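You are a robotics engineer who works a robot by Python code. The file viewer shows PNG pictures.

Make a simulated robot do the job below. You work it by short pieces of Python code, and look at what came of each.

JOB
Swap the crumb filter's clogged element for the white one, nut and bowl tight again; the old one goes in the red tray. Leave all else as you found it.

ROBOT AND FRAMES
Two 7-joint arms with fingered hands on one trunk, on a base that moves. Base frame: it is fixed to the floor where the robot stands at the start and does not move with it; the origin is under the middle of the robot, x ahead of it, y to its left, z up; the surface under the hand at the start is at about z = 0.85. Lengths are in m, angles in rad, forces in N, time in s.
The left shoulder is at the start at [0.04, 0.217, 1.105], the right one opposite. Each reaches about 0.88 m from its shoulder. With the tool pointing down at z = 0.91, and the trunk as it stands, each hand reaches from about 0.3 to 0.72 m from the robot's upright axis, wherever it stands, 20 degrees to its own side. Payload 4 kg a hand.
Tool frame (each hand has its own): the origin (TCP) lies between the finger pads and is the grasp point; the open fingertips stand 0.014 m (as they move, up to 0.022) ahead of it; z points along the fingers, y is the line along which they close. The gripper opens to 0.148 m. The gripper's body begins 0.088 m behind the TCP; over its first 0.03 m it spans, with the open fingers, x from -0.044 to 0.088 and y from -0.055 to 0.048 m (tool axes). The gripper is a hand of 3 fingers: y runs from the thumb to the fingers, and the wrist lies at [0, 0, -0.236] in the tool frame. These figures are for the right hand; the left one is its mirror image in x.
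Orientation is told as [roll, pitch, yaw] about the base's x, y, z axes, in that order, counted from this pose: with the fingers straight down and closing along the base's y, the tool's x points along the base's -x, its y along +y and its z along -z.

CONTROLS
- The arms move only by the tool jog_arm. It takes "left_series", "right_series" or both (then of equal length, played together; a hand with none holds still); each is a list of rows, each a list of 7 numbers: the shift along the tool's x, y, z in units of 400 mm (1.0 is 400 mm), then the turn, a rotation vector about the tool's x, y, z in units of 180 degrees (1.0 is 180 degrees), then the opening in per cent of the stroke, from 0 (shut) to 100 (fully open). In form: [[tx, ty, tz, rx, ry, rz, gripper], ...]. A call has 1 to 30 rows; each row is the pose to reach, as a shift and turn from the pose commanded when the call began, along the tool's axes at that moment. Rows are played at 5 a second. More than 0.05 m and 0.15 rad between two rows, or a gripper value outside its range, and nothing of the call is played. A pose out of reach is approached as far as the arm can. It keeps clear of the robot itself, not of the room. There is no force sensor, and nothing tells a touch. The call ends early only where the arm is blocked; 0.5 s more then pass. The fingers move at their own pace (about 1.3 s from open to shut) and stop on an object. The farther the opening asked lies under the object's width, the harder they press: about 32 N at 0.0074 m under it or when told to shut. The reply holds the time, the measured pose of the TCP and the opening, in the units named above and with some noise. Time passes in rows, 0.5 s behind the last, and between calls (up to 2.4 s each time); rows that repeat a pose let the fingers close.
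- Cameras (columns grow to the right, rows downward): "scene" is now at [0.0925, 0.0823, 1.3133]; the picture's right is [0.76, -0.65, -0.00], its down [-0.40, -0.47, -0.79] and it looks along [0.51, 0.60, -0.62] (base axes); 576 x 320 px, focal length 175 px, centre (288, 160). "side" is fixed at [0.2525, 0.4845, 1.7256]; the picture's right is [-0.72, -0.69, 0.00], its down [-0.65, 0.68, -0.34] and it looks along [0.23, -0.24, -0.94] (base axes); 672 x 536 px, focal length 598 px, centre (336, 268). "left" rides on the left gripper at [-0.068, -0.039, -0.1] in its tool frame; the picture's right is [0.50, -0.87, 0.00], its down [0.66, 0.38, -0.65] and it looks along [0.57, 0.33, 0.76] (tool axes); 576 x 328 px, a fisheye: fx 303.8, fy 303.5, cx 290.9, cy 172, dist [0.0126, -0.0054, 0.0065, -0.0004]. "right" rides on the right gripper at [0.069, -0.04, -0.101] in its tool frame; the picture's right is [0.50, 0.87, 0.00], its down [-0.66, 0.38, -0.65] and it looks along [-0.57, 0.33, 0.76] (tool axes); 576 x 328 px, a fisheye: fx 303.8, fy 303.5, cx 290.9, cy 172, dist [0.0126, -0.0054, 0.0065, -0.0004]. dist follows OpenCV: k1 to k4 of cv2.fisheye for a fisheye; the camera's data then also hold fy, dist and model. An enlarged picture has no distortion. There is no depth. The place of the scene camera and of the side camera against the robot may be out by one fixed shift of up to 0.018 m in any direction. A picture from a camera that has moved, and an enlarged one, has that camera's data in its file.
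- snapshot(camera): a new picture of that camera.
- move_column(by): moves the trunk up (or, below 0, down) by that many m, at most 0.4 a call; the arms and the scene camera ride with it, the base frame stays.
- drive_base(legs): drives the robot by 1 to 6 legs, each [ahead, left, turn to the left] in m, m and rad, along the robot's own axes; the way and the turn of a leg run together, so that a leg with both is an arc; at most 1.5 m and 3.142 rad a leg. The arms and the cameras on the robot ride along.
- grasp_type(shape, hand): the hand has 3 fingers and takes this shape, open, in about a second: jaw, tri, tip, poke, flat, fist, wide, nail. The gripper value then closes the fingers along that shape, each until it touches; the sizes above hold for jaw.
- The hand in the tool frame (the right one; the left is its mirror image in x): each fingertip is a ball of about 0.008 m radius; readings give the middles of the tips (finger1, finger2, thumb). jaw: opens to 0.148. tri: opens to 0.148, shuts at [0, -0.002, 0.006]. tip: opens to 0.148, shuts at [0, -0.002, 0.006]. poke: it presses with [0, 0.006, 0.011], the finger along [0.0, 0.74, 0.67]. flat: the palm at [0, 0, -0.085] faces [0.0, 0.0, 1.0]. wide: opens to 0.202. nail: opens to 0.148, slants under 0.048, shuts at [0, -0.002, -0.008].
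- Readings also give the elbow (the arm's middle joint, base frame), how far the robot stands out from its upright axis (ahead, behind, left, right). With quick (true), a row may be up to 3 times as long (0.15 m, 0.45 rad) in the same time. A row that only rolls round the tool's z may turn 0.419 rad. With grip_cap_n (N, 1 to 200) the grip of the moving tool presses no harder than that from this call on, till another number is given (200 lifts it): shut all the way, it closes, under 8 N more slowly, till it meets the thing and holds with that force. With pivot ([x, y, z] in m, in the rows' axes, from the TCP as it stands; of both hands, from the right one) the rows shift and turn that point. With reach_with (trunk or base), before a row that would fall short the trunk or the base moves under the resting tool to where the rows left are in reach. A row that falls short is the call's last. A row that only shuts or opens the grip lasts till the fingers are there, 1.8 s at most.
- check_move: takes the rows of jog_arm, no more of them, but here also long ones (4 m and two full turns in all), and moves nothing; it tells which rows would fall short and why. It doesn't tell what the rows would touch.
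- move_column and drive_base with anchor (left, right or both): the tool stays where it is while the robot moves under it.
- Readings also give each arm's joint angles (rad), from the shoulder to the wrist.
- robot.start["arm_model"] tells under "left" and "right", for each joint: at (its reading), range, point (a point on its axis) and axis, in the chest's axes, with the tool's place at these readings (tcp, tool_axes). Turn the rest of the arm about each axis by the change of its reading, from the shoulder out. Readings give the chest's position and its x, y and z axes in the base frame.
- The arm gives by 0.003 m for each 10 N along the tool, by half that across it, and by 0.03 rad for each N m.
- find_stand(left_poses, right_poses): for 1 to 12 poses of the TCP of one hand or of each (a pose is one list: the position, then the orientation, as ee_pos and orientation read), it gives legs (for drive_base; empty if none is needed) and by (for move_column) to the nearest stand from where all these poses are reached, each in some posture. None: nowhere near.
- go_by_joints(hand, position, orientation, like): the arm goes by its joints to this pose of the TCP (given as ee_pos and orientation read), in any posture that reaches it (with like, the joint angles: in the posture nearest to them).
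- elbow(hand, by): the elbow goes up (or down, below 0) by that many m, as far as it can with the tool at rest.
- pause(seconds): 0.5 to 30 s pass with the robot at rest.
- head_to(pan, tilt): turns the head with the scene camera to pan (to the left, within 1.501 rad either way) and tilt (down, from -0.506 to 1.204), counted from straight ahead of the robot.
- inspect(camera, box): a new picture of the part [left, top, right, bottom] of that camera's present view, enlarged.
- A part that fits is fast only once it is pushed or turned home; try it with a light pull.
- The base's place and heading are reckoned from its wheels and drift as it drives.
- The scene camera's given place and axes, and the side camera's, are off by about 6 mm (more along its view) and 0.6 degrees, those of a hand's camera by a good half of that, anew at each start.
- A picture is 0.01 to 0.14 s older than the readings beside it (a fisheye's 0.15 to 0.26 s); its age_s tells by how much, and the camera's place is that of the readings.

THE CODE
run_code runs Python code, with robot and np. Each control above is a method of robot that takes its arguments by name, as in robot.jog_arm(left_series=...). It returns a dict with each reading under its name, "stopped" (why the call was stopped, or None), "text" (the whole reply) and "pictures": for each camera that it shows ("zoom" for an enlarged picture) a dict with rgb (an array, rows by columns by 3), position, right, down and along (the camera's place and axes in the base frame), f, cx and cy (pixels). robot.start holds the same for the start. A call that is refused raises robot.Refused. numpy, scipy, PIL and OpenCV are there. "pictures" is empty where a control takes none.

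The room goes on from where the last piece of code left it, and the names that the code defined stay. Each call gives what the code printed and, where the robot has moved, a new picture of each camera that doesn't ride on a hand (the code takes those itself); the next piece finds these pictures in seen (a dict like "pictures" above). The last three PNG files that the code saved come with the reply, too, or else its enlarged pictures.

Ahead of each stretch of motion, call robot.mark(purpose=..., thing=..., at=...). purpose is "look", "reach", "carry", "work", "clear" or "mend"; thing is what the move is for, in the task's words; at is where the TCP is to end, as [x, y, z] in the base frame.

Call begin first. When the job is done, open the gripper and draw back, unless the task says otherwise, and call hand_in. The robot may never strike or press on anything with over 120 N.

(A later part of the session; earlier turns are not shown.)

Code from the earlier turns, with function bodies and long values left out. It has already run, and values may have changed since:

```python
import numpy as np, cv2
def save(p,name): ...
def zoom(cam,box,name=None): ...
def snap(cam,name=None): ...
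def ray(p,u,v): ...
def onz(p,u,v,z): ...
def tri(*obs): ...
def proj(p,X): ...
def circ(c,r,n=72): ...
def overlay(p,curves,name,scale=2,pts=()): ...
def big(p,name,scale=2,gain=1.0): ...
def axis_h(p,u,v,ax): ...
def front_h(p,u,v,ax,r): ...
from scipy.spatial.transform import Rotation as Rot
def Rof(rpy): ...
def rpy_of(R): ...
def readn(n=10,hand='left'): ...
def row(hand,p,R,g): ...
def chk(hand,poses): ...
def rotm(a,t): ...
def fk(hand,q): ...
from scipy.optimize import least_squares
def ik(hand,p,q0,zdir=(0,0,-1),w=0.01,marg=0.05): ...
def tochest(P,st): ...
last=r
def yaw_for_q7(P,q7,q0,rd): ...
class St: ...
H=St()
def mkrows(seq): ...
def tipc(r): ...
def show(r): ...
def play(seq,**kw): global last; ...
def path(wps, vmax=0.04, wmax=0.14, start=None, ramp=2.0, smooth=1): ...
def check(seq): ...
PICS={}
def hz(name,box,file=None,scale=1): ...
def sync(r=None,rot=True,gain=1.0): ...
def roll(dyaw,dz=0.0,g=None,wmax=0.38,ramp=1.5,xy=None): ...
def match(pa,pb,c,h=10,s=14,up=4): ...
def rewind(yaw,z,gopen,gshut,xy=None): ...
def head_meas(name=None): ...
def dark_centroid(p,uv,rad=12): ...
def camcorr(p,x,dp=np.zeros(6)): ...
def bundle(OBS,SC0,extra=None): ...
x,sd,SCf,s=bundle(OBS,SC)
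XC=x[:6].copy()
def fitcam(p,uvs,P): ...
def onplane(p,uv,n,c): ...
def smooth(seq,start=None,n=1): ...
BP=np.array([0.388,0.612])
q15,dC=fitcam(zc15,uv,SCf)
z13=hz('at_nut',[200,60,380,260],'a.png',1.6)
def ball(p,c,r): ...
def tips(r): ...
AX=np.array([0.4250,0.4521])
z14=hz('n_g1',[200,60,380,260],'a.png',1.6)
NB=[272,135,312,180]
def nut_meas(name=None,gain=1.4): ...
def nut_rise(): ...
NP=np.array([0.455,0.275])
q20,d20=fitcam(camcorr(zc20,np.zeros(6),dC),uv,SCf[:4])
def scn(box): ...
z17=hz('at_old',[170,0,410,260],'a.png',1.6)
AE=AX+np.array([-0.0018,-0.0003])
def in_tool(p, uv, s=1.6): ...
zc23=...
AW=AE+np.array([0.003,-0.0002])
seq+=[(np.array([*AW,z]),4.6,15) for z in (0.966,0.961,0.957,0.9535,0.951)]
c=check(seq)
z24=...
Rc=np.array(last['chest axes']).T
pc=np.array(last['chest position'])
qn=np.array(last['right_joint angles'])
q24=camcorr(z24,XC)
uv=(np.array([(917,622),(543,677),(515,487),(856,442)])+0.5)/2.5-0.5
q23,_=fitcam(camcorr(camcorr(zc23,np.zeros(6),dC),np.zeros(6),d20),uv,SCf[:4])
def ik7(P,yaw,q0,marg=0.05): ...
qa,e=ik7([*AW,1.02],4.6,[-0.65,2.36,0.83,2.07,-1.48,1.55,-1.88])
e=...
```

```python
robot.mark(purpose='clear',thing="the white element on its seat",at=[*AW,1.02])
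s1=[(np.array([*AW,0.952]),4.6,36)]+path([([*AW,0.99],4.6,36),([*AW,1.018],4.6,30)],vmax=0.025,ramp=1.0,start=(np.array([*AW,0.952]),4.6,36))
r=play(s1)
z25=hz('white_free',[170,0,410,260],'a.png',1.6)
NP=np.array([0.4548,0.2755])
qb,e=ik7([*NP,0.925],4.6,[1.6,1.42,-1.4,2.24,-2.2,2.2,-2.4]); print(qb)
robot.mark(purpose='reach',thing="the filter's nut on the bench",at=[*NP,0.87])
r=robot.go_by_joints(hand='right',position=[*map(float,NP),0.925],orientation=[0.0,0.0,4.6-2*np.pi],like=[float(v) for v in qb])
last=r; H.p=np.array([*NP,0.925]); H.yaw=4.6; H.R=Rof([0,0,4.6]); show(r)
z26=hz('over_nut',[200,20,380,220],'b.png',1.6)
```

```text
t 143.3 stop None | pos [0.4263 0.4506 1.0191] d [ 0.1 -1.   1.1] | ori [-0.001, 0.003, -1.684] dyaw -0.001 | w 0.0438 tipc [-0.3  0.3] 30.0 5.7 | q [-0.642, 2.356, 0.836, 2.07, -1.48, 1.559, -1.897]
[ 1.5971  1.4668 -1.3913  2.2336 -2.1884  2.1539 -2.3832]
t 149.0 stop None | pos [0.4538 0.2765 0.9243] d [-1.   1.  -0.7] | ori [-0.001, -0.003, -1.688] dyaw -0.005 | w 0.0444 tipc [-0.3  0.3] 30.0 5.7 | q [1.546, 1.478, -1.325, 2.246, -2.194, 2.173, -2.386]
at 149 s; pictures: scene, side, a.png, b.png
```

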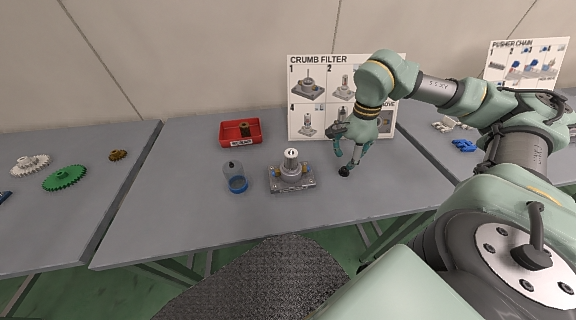

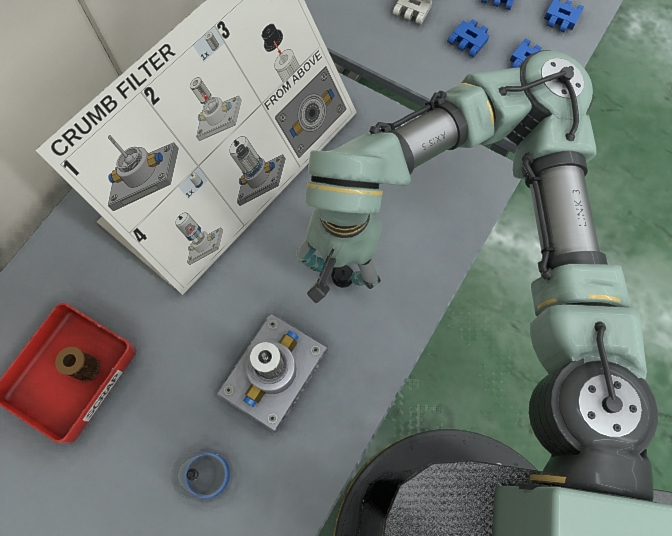

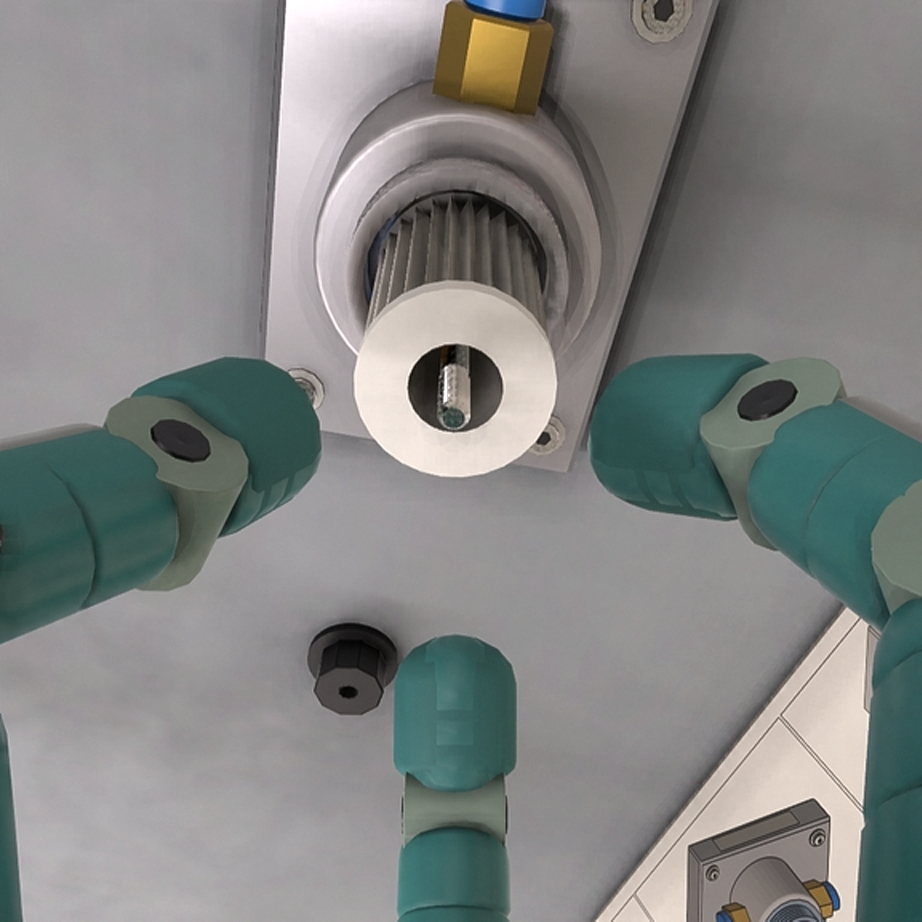

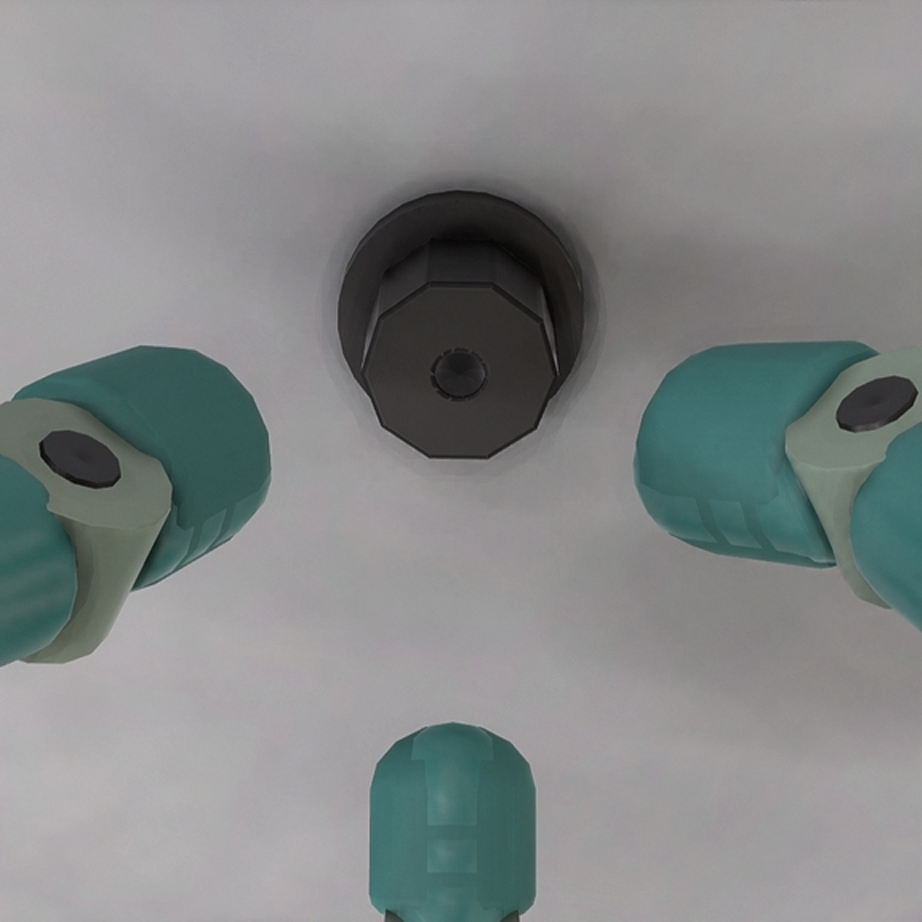

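```python
RT=np.array([[0.5,0.866,0],[-0.655,0.378,-0.654],[-0.567,0.327,0.756]]).T
def toolcam(p,xc=None):
    xc=XC if xc is None else xc
    q=dict(p); q['position']=np.array([0.069,-0.04,-0.101]); q['right'],q['down'],q['along']=RT.T
    return camcorr(q,xc)
def px(uv,s=1.6): return (np.array(uv,float)+0.5)/s-0.5
def deca(p,corners,s=1.6,R=0.0135):
    q=toolcam(p); uv=np.array([px(c,s) for c,_ in corners]); idx=np.array([i for _,i in corners])
    def model(x):
        a=x[3]+idx*np.pi/5; P=np.stack([R*np.cos(a),R*np.sin(a),0*a],1); return P@Rot.from_rotvec([x[4],x[5],0]).as_matrix().T+x[:3]
    best=None
    for a0 in np.arange(0,6.3,1.0):
        s_=least_squares(lambda x:(proj(q,model(x))-uv).ravel(),[0,0,0.01,a0,0,0],x_scale=[1e-3]*3+[0.1]*3)
        if best is None or s_.cost<best.cost: best=s_
    return (best.x[:3]*1000).round(1),np.degrees(best.x[3:]).round(1),round(np.sqrt(2*best.cost/len(uv)),2)
print('over nut',deca(z26,[((427,285),0),((493,285),1),((545,321),2),((558,376),3),((537,427),4),((489,458),5),((429,457),6),((381,426),7),((361,374),8),((378,319),9)]))
print('at_nut',deca(z13,[((483,347),0),((569,375),1),((606,440),2),((594,507),3),((533,553),4),((455,565),5),((379,541),6),((335,484),7),((340,414),8),((396,361),9)]))
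print('n_g1',deca(z14,[((467,327),0),((574,484),3),((517,530),4),((441,542),5),((366,520),6),((320,463),7),((380,342),9)]))
print('n_s3',deca(PICS['n_s3'],[((437,333),0),((522,344),1),((579,467),3),((537,520),4),((463,543),5),((385,532),6),((329,484),7),((317,417),8),((356,359),9)]))
print('n_s5',deca(PICS['n_s5'],[((430,348),0),((519,347),1),((605,448),3),((578,508),4),((513,542),5),((434,542),6),((367,510),7),((338,452),8)]))
for k,uv in [('over_nut',(459,374)),('at_nut',(469,464)),('n_g1',(451,441)),('n_s3',(449,443))]:
    p=PICS[k]; zt=p['rd']['right_ee_pos'][2]-({'over_nut':0.865,'n_s3':0.981}.get(k,0.9775))
    print(k,onz(toolcam(p),*px(uv),zt)*1000)
```

```text
over nut (array([ 2.5, -1.4, 58.8]), array([-47.3,   1.5,   1.8]), np.float64(0.62))
at_nut (array([ 2.4,  0.2, -1.6]), array([-23.9,  -0.7,  -0.9]), np.float64(1.02))
n_g1 (array([ 1.7, -1.3,  1.4]), array([336.1,   0.5,  -0.2]), np.float64(0.66))
n_s3 (array([ 0.6, -1. ,  2.7]), array([324.8,   0.1,  -0.2]), np.float64(1.2))
n_s5 (array([1.1, 1.4, 2.5]), array([312. ,   2.5,   1.6]), np.float64(0.88))
over_nut [ 2.4052 -1.4802 59.3   ]
at_nut [0.6454 1.1716 0.7   ]
n_g1 [ 0.225  -0.6901  3.7   ]
n_s3 [-0.7097 -0.4052  4.6   ]
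at 149 s; pictures: none, as the robot has not moved
```

```python
NG=NP+np.array([-0.0007,0.0025])
seq=path([([*NG,0.885],4.6,28),([*NG,0.8695],4.6,26)],vmax=0.016,ramp=1.5)+[(np.array([*NG,0.8695]),4.6,5)]
r=play(seq,grip_cap_n=10); print(r['right_fingertips'])
z27=hz('n_pick',[200,60,380,260]); big(z27,'a.png',1.6,1.8)
```

```text
t 151.6 stop None | pos [0.4534 0.2785 0.8691] d [-0.7  0.5 -0.4] | ori [-0.001, -0.001, -1.688] dyaw -0.005 | w 0.0225 tipc [0.2 0. ] 18.6 5.9 | q [1.405, 1.484, -1.384, 2.265, -2.206, 1.948, -2.26]
[[0.0158, 0.0101, 0.0063], [-0.0161, 0.009, 0.0058], [0.0, -0.0186, 0.0055]]
at 152 s; pictures: scene, side, a.png
```

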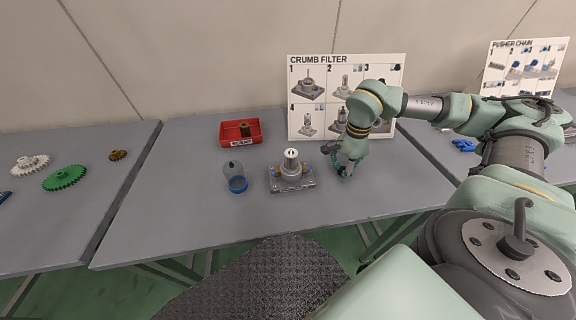

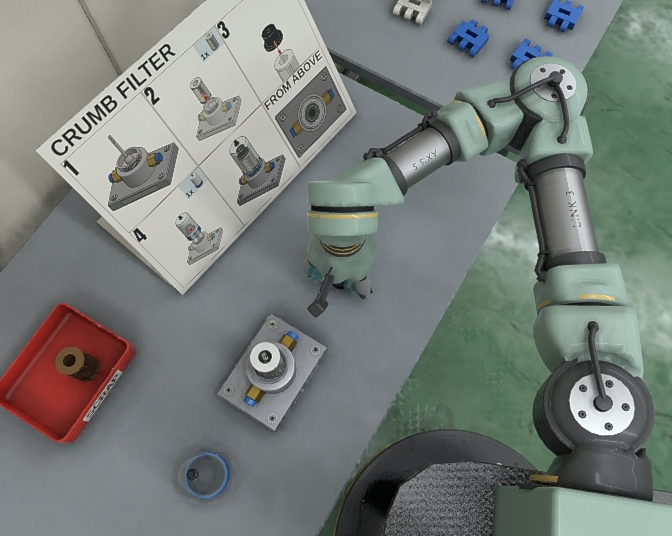

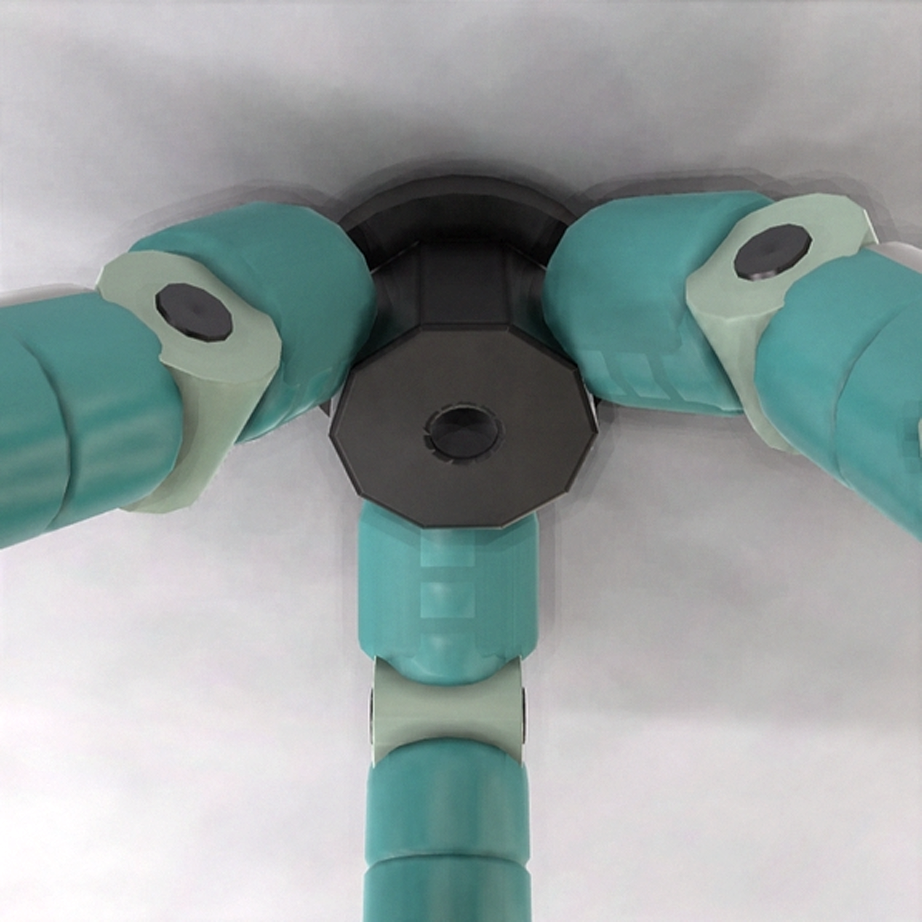

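```python
AN=np.array([0.4255,0.4512]); D=AN-NG
seq=smooth(path([([*NG,0.882],4.6,5),([*(NG+0.2*D),0.93],4.6,5),([*(NG+0.55*D),1.0],4.6,5),([*(NG+0.85*D),1.025],4.6,5),([*AN,1.024],4.6,5),([*AN,1.015],4.6,5)],vmax=0.03))
c=check(seq); print(len(seq),c)
robot.mark(purpose='carry',thing="the filter's nut, onto the stud",at=[*AN,0.988])
r=play(seq)
z28=hz('n_hover',[200,20,380,220]); big(z28,'a.png',1.6,1.3)
zc25=zoom('scene',[272,128,312,173]); big(zc25,'b.png',2.5,1.5)
```

```text
11 every row is in reach
right fingertips at the last pose, as now bent (base frame): [[0.437, 0.466, 1.009], [0.432, 0.434, 1.009], [0.408, 0.453, 1.01]]
t 154.4 stop None | pos [0.4253 0.4521 1.0143] d [-0.2  0.9 -0.7] | ori [-0.002, 0.001, -1.681] dyaw 0.002 | w 0.022 tipc [ 1.2 -0.3] 18.3 5.0 | q [1.733, 0.901, -1.258, 2.08, -2.189, 2.431, -2.098]
at 154 s; pictures: scene, side, a.png, b.png
```

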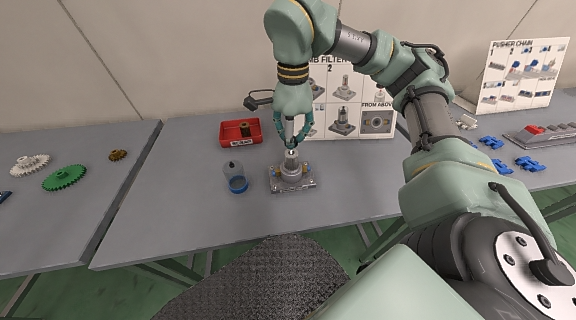

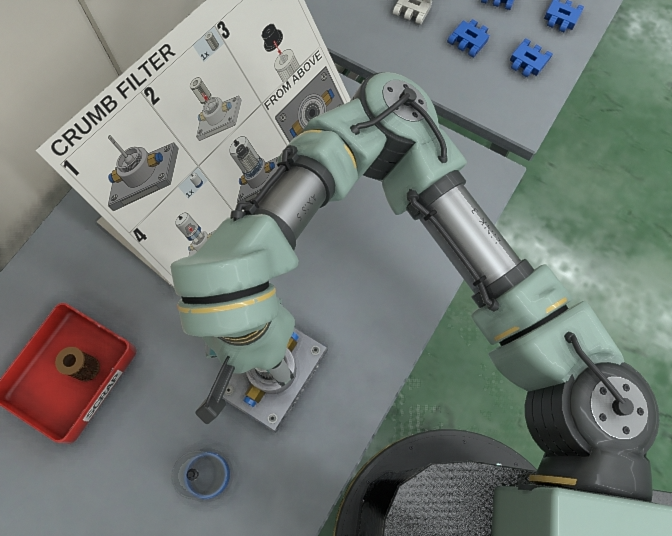

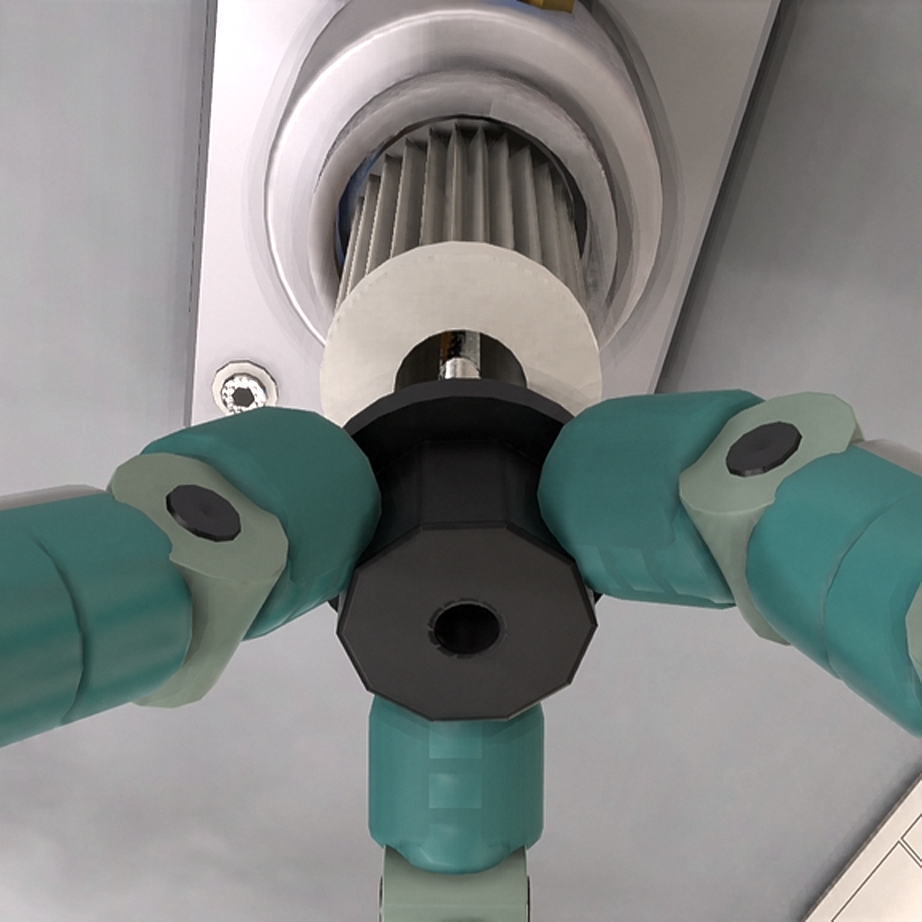

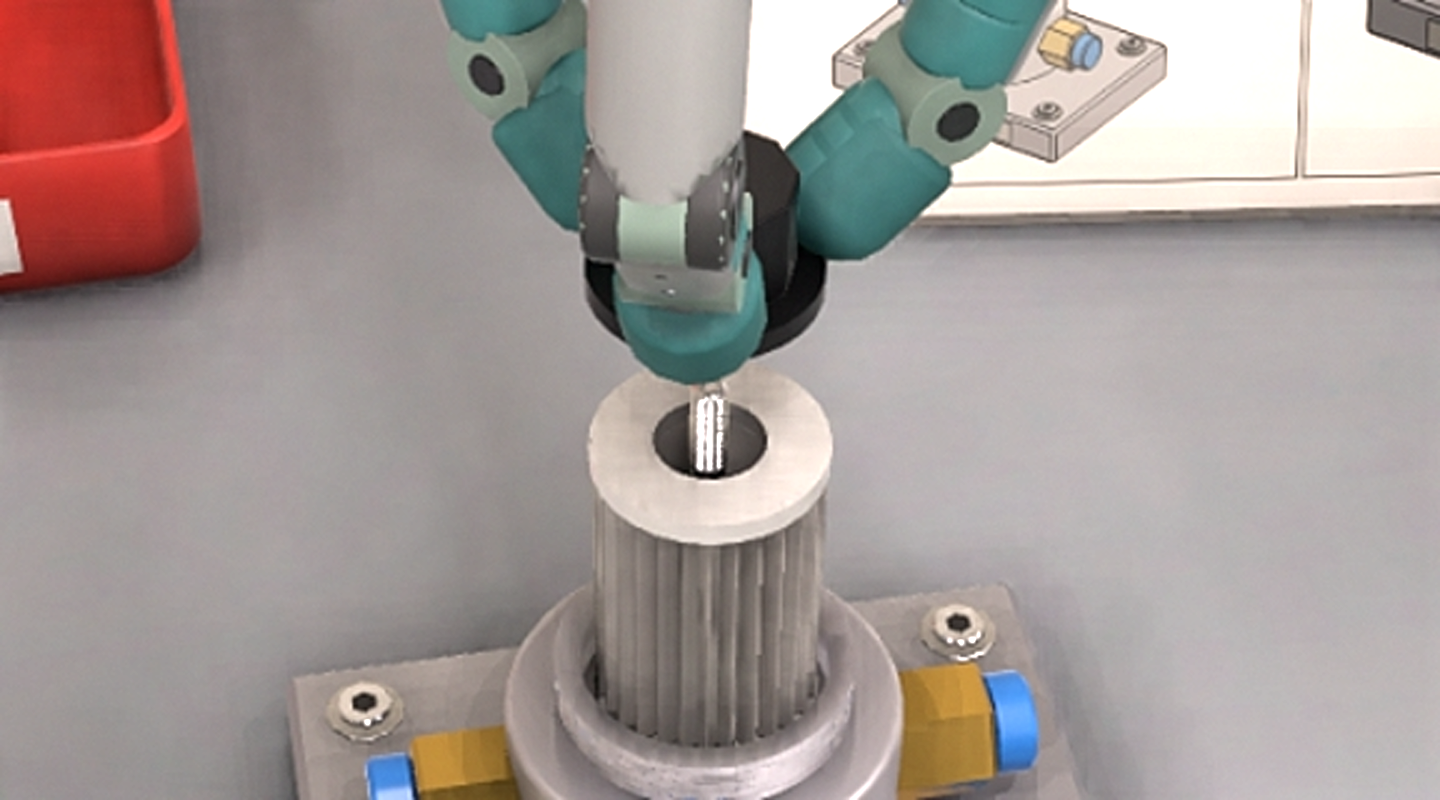

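```python
print('hover',deca(z28,[((425,525),0),((510,523),1),((578,560),2),((597,623),3),((572,683),4),((507,719),5),((429,720),6),((365,688),7),((337,629),8),((356,565),9)]))
AN2=AN+np.array([-0.0004,-0.001])
seq=[(np.array([*AN2,z]),4.6,5) for z in (1.011,1.005,1.000,0.997,0.9945,0.992)]
r=play(seq); print(r['right_fingertips'])
z29=hz('n_on1',[200,20,380,220]); big(z29,'a.png',1.6,1.3)
zc26=zoom('scene',[272,128,312,173]); big(zc26,'b.png',2.5,1.5)
print('nut shift in hand',match(z28,z29,(292,391),(60,45),20))
```

```text
hover (array([ 2.7, -0.1,  3. ]), array([-48.4,   2.3,   0.1]), np.float64(1.04))
t 156.0 stop None | pos [0.4249 0.451  0.9911] d [-0.2  0.8 -0.9] | ori [-0.002, 0.001, -1.679] dyaw 0.004 | w 0.022 tipc [ 1.2 -0.3] 18.3 5.0 | q [1.674, 0.915, -1.257, 2.115, -2.201, 2.381, -2.061]
[[0.0168, 0.0094, 0.0054], [-0.0147, 0.0088, 0.0042], [0.0, -0.0186, 0.0055]]
nut shift in hand (array([0., 0.]), 0.99)
at 156 s; pictures: scene, side, a.png, b.png
```

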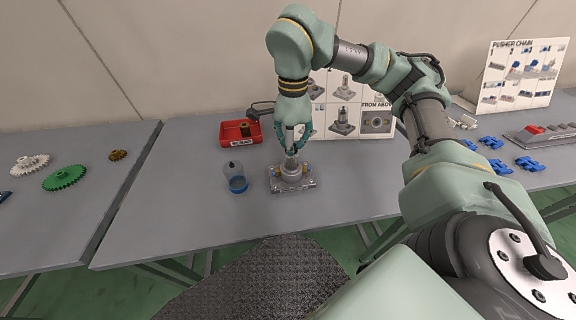

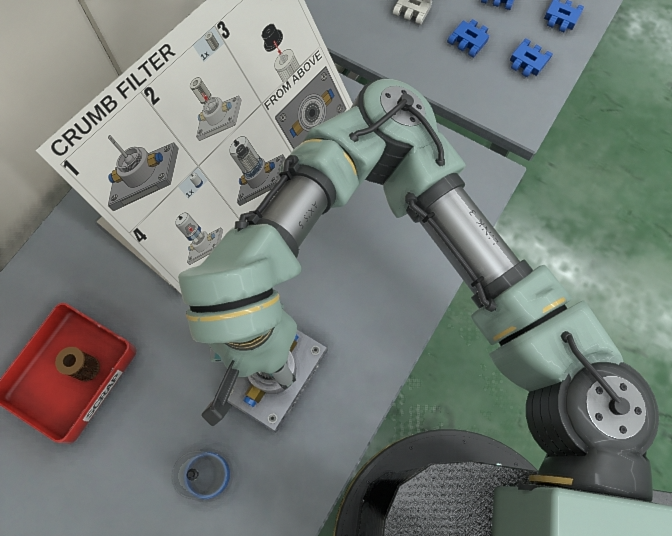

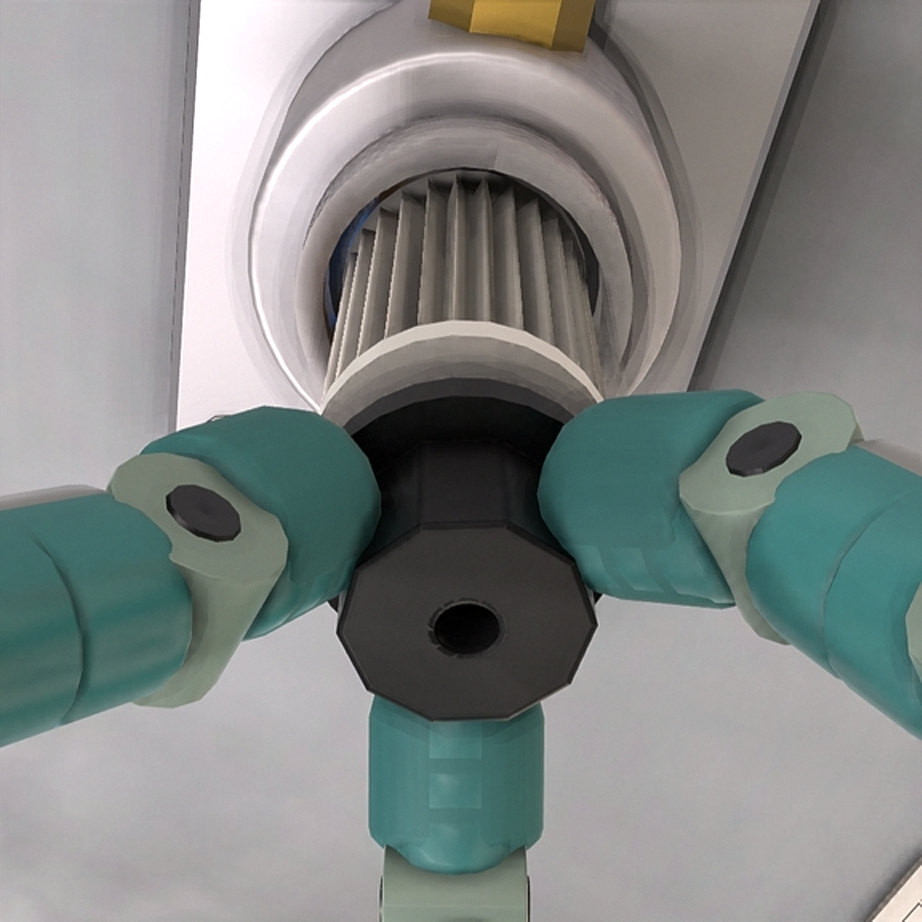

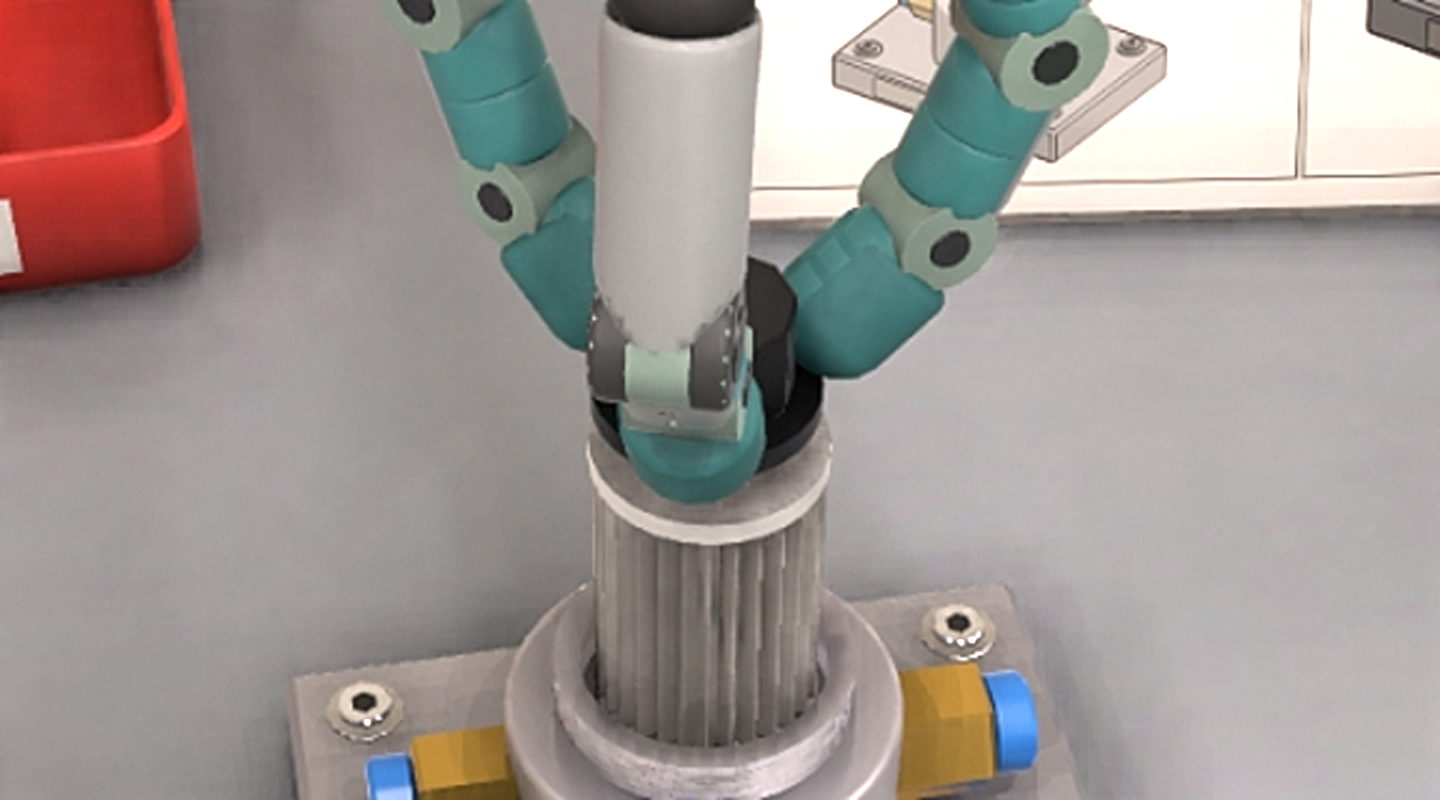

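```python
S0=np.array([0.4257,0.4514])
def about(seq,e,S):
    out=[]
    for p,y,g in seq:
        eb=(Rof([0,0,y])@np.array([e[0],e[1],0]))[:2]; out.append((np.array([*(S-eb),p[2]]),y,g))
    return out
e=(0.0013,0.0006)
robot.mark(purpose='work',thing="screw the filter's nut on",at=[*S0,0.982])
s1=about(path([([*S0,0.9865],5.6,5)],wmax=0.145,ramp=1,start=(np.array([*S0,0.992]),4.6,5)),e,S0)
s2=about(path([([*S0,0.9848],-0.2,5)],wmax=0.36,ramp=2,start=(np.array([*S0,0.9865]),5.6,5)),e,S0)
r=play(s1); z30=hz('n_on2',[200,20,380,220]); print('nut shift in hand',match(z28,z30,(292,391),(60,45),20)); print(nut_rise()[:2])
try: r=play(s2)
except robot.Refused as ex: print('refused',ex)
z31=hz('n_t1',[200,20,380,220]); big(z31,'a.png',1.6,1.3); print('nut shift in hand',match(z28,z31,(292,391),(60,45),20))
rise,c1,zz=nut_rise(); print(rise,c1); big(zz,'b.png',2.5,1.4)
```

```text
t 158.2 stop None | pos [0.4246 0.4517 0.9869] d [-1.7  1.6  0.4] | ori [-0.001, -0.001, -0.69] dyaw -0.007 | w 0.0227 tipc [ 1.4 -0.2] 18.4 5.1 | q [1.791, 0.932, -1.433, 2.114, -2.075, 2.211, -2.971]
nut shift in hand (array([-2.75, -2.5 ]), 0.85)
(np.float64(4.97), 0.95)
t 162.5 stop None | pos [0.4263 0.4515 0.9854] d [-0.6  0.9  0.6] | ori [0.006, 0.002, -0.208] dyaw -0.008 | w 0.0228 tipc [ 1.2 -0.1] 18.5 5.1 | q [1.56, 0.89, -1.112, 2.11, -2.361, 2.552, 2.635]
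nut shift in hand (array([ 0.25, -5.  ]), 0.88)
5.111999999999999 0.96
at 163 s; pictures: scene, side, a.png, b.png
```

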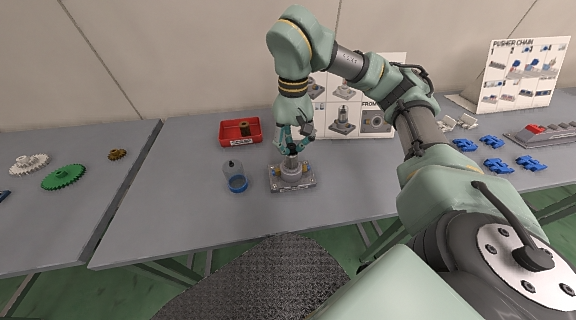

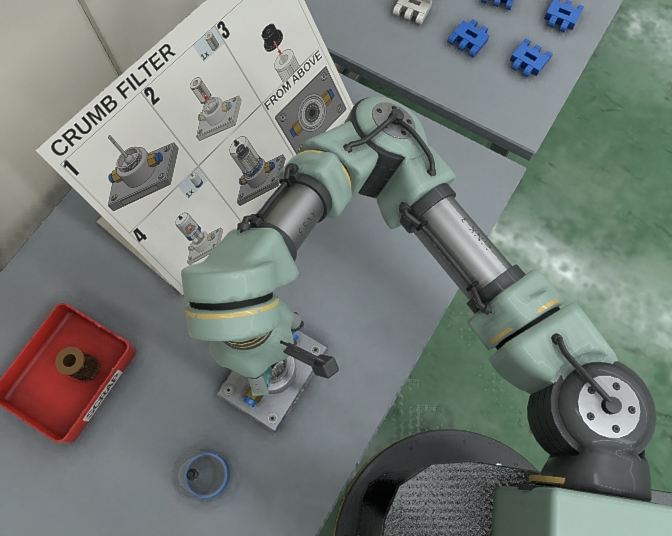

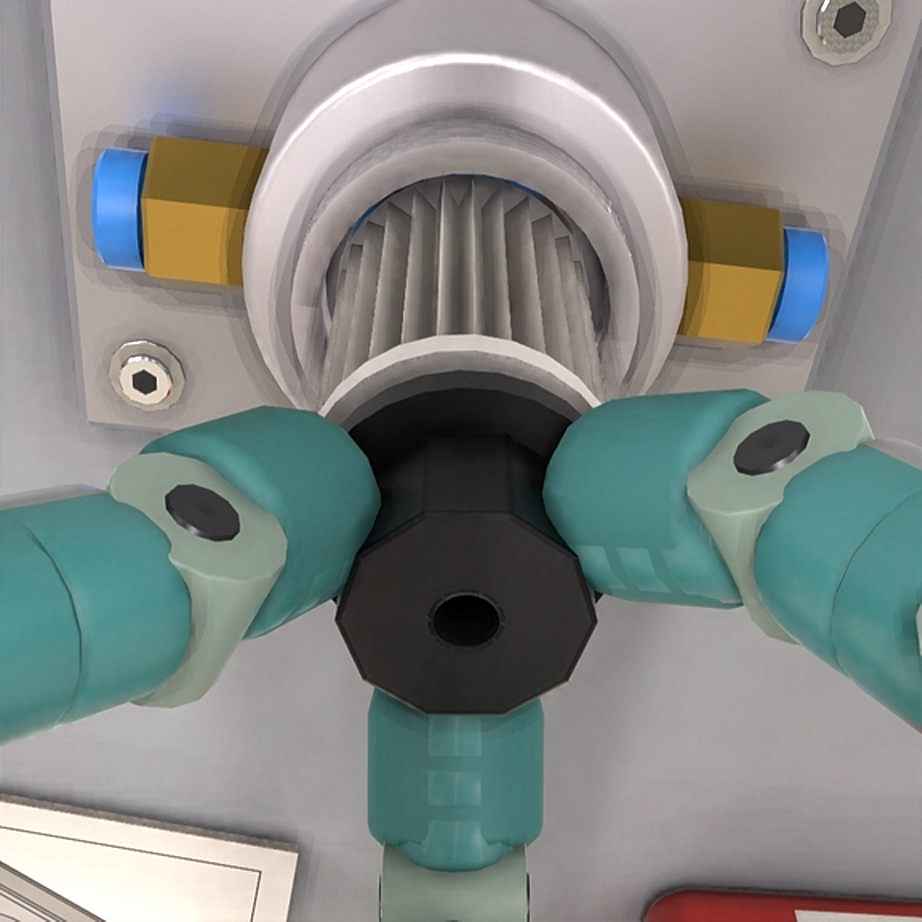

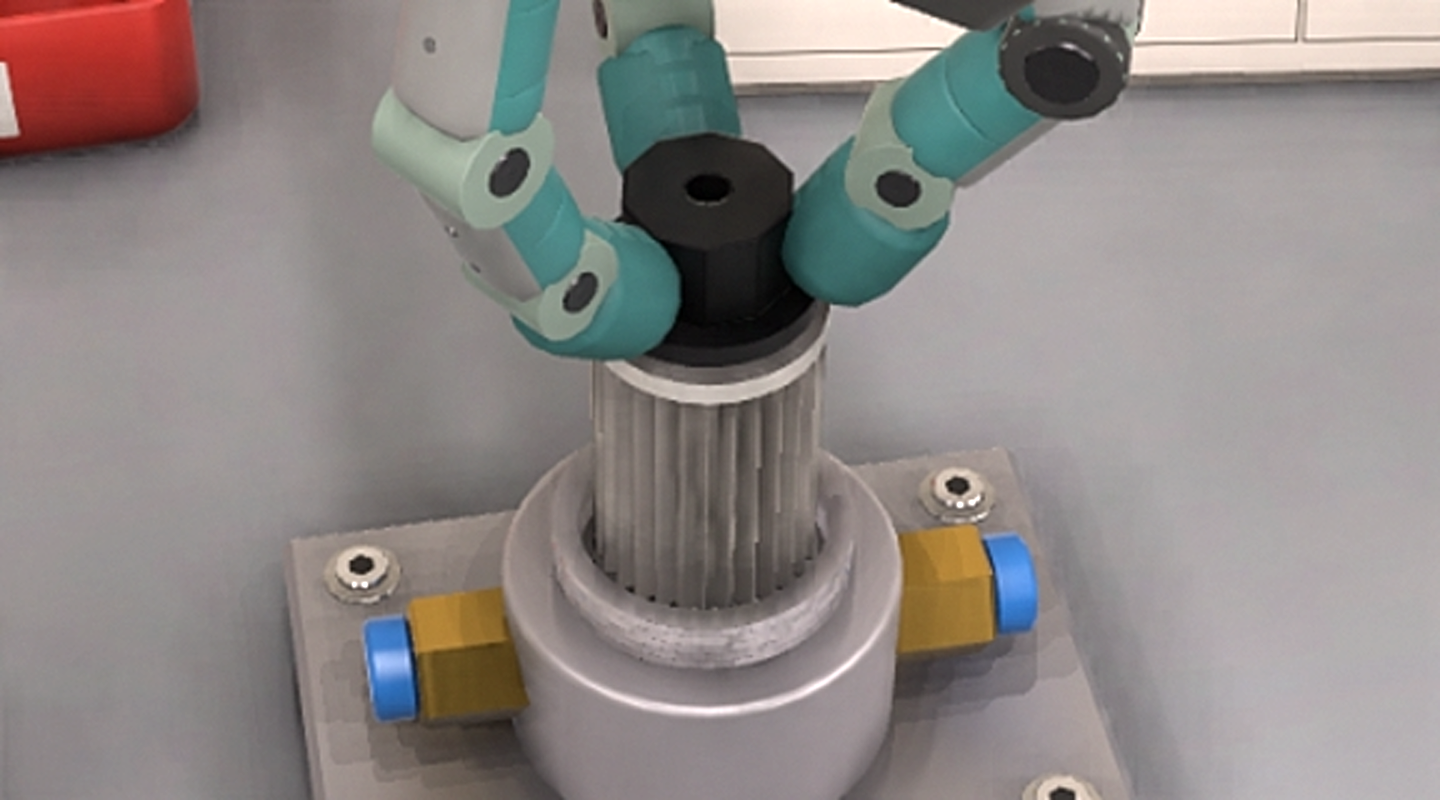

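```python
zref=zz
def gap():
    z=zoom('scene',NB)
    h=match(zref,z,(283,75),(16,11),24); c=match(zref,z,(283,159),(22,4),16)
    return round(3.7+((c[0][1]-h[0][1]))*0.568,2),h,c,z
AX=np.array([0.4255,0.4513])
YA,YB=5.5,-0.3
g=3.7
for i in (2,3):
    sq=rewind(YA,0.9822+g/1000,26,8); c=check(sq)
    if 'every row' not in c: print(c); break
    r=play(sq,grip_cap_n=18); print(gap()[:3])
    p=hz('n_tg%d'%i,[200,60,380,260])
    r=play(roll(YB-YA,-0.0014,wmax=0.4))
    g,h_,c_,z_=gap(); print('stroke',i,'gap',g,h_,c_)
    p=hz('n_t%d'%i,[200,60,380,260]); big(p,'a.png',1.6,1.3); big(z_,'b.png',2.5,1.4)
    if r['stopped'] or g<1.0: break
```

```text
t 168.1 stop None | pos [0.4243 0.4511 0.9857] d [-1.2 -0.2 -0.2] | ori [0.001, 0.0, -0.781] dyaw 0.002 | w 0.0245 tipc [0.5 0.5] 19.1 5.9 | q [2.068, 0.922, -1.792, 2.115, -1.848, 1.915, -2.77]
(np.float64(3.84), (array([1.  , 0.25]), 0.95), (array([0.75, 0.5 ]), 0.98))
t 172.0 stop None | pos [0.4259 0.4524 0.9848] d [0.4 1.1 0.3] | ori [0.005, 0.002, -0.302] dyaw -0.002 | w 0.0249 tipc [0.7 0.4] 19.0 5.8 | q [1.552, 0.888, -1.114, 2.124, -2.354, 2.534, 2.751]
stroke 2 gap 2.56 (array([-0.25,  9.  ]), 0.96) (array([0., 7.]), 0.98)
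t 178.4 stop None | pos [0.4248 0.4521 0.9835] d [-0.7  0.8 -1.3] | ori [0.003, -0.002, -0.782] dyaw 0.001 | w 0.0233 tipc [0.1 1.6] 19.0 5.4 | q [2.066, 0.923, -1.803, 2.126, -1.847, 1.895, -2.756]
(np.float64(2.28), (array([1.25, 8.5 ]), 0.94), (array([1., 6.]), 0.99))
t 182.1 stop None | pos [0.4247 0.4506 0.9833] d [-0.8 -0.7 -0.1] | ori [0.003, 0.006, -0.306] dyaw -0.006 | w 0.0228 tipc [0.4 1.6] 19.0 5.2 | q [1.56, 0.895, -1.126, 2.121, -2.334, 2.513, 2.765]
stroke 3 gap 1.43 (array([1., 7.]), 0.97) (array([1.25, 3.  ]), 0.98)
at 182 s; pictures: scene, side, a.png, b.png
```

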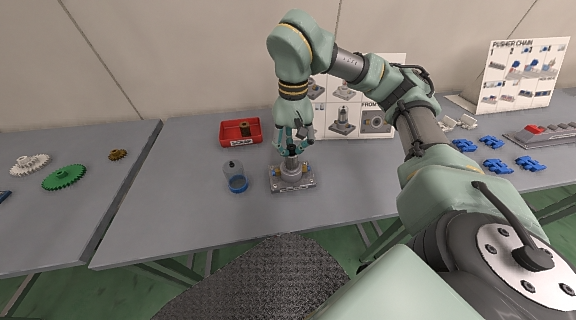

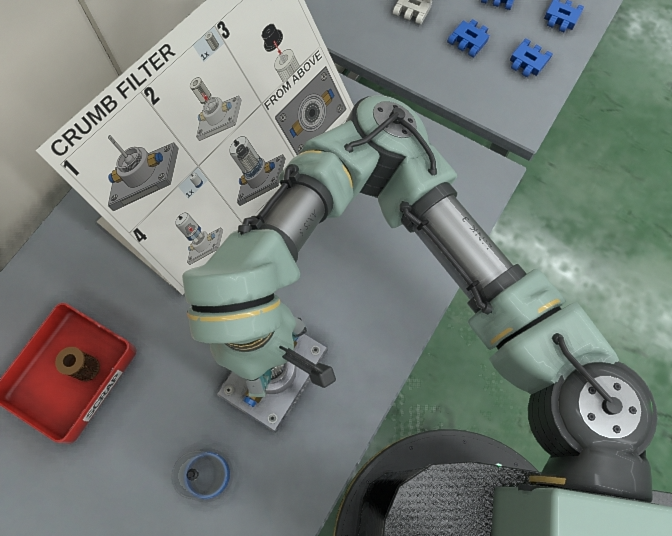

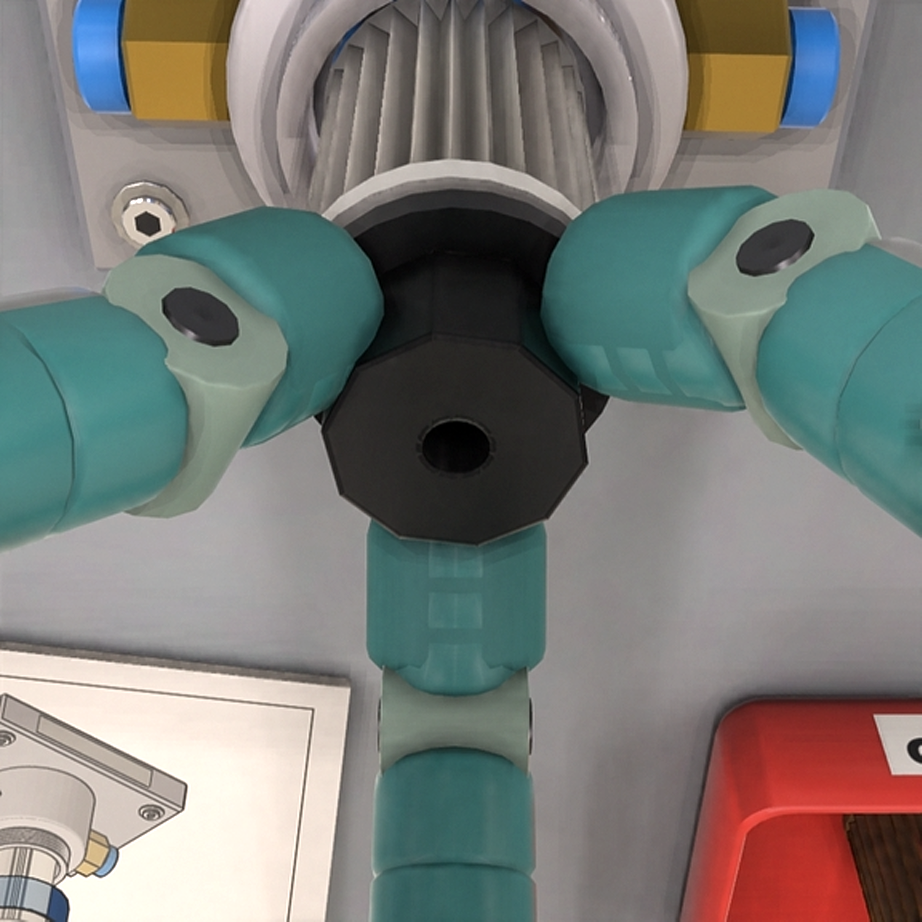

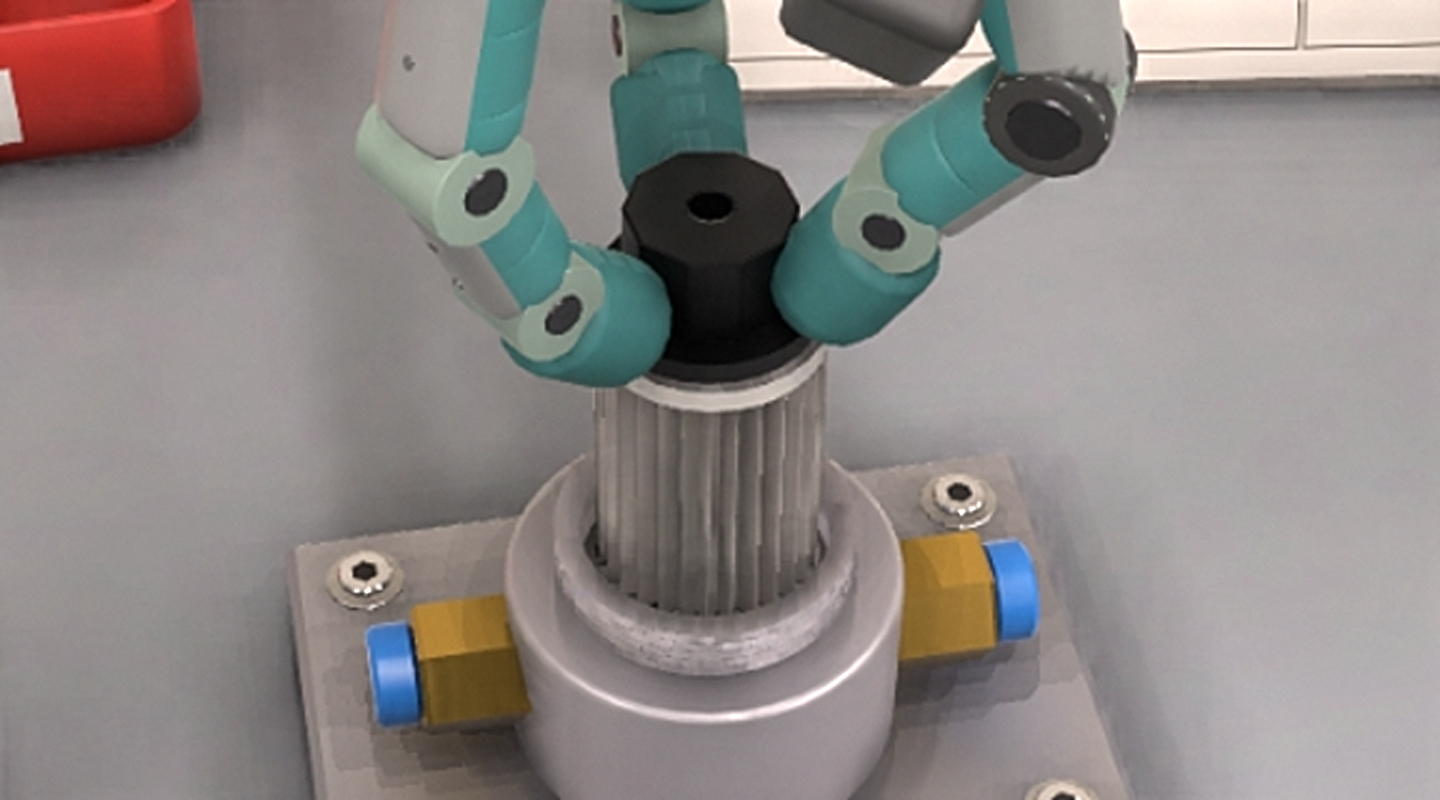

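```python
def nut_angle(p,dbg=None):
    # decagon phase (deg, mod 36) in the tool frame, from the top face's outline
    q=toolcam(p); im=np.asarray(p['rgb']).astype(np.float32)
    g_=cv2.GaussianBlur(im.mean(2),(0,0),2.0); 
    cx,cy=proj(q,[0.0003,-0.0003,0.004])[0]; w=g_[int(cy)-30:int(cy)+30,int(cx)-30:int(cx)+30]
    m=w<w.min()+0.35*(np.median(w)-w.min()); ys,xs=np.nonzero(m); c=np.array([xs.mean()+int(cx)-30,ys.mean()+int(cy)-30])
    gi=np.log(cv2.GaussianBlur(im,(0,0),0.8)+8); gx=cv2.Sobel(gi,cv2.CV_32F,1,0); gy=cv2.Sobel(gi,cv2.CV_32F,0,1); mag=np.minimum(np.sqrt((gx**2+gy**2).sum(2)),1.5)
    from scipy.ndimage import map_coordinates
    t=np.linspace(0,1,12,endpoint=False)[:,None]; best=(-1,)
    for du in (-1.5,0,1.5):
      for dv in (-1.5,0,1.5):
        X=onz(q,c[0]+du,c[1]+dv,0.004)
        for R in (0.0134,0.0136,0.0138,0.014):
          for a0 in np.arange(0,36,1.0):
            a=np.radians(a0)+np.arange(11)*np.pi/5; V=X+np.stack([R*np.cos(a),R*np.sin(a),0*a],1); uv=proj(q,V)
            pts=np.concatenate([uv[i]*(1-t)+uv[i+1]*t for i in range(10)])
            sc=map_coordinates(mag,[pts[:,1],pts[:,0]],order=1).mean()
            if sc>best[0]: best=(sc,a0,R,V)
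    if dbg: overlay(q,[best[3]],dbg,1.6)
    return best[1],round(float(best[0]),2),best[2]
for k in ['at_nut','n_g1','n_s1','n_s2','n_s3','n_s4','n_pick','n_tg2','n_t2','n_tg3','n_t3']: print(k,nut_angle(PICS[k]))
r=play(rewind(YA,0.9838,26,8),grip_cap_n=200); print(gap()[:3])
p=hz('n_tg4',[200,60,380,260]); a0=nut_angle(p); print('start',a0)
r=play(roll(-2.9,-0.0007,wmax=0.36))
p=hz('n_t4a',[200,60,380,260]); a1=nut_angle(p,'a.png'); print('half',a1)
g,h_,c_,z_=gap(); print(g,h_,c_); big(z_,'b.png',2.5,1.4)
```

```text
at_nut (np.float64(12.0), 1.18, 0.0138)
n_g1 (np.float64(12.0), 1.27, 0.0138)
n_s1 (np.float64(14.0), 1.36, 0.0138)
n_s2 (np.float64(6.0), 1.35, 0.0136)
n_s3 (np.float64(2.0), 1.42, 0.0136)
n_s4 (np.float64(28.0), 1.33, 0.0136)
n_pick (np.float64(24.0), 1.01, 0.014)
n_tg2 (np.float64(28.0), 1.4, 0.0136)
n_t2 (np.float64(24.0), 1.38, 0.0138)
n_tg3 (np.float64(33.0), 1.43, 0.0136)
n_t3 (np.float64(33.0), 1.32, 0.0136)
t 188.0 stop None | pos [0.4264 0.4522 0.9834] d [ 0.9  0.9 -0.4] | ori [0.01, -0.001, -0.783] dyaw 0.0 | w 0.0218 tipc [0.5 0.4] 18.3 5.7 | q [2.07, 0.927, -1.805, 2.126, -1.847, 1.892, -2.758]
(np.float64(1.43), (array([-0.25,  7.5 ]), 0.94), (array([0. , 3.5]), 0.97))
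start (np.float64(7.0), 1.43, 0.0136)
t 190.7 stop None | pos [0.4246 0.452  0.9834] d [-0.9  0.7  0.3] | ori [0.01, 0.003, 2.593] dyaw -0.007 | w 0.0218 tipc [0.5 0.4] 18.3 5.7 | q [1.862, 0.932, -1.541, 2.117, -2.007, 2.115, 0.077]
half (np.float64(8.0), 1.41, 0.0136)
-6.38 (array([-6.75, 22.  ]), 0.51) (array([-6.75,  4.25]), 0.74)
at 191 s; pictures: scene, side, a.png, b.png
```

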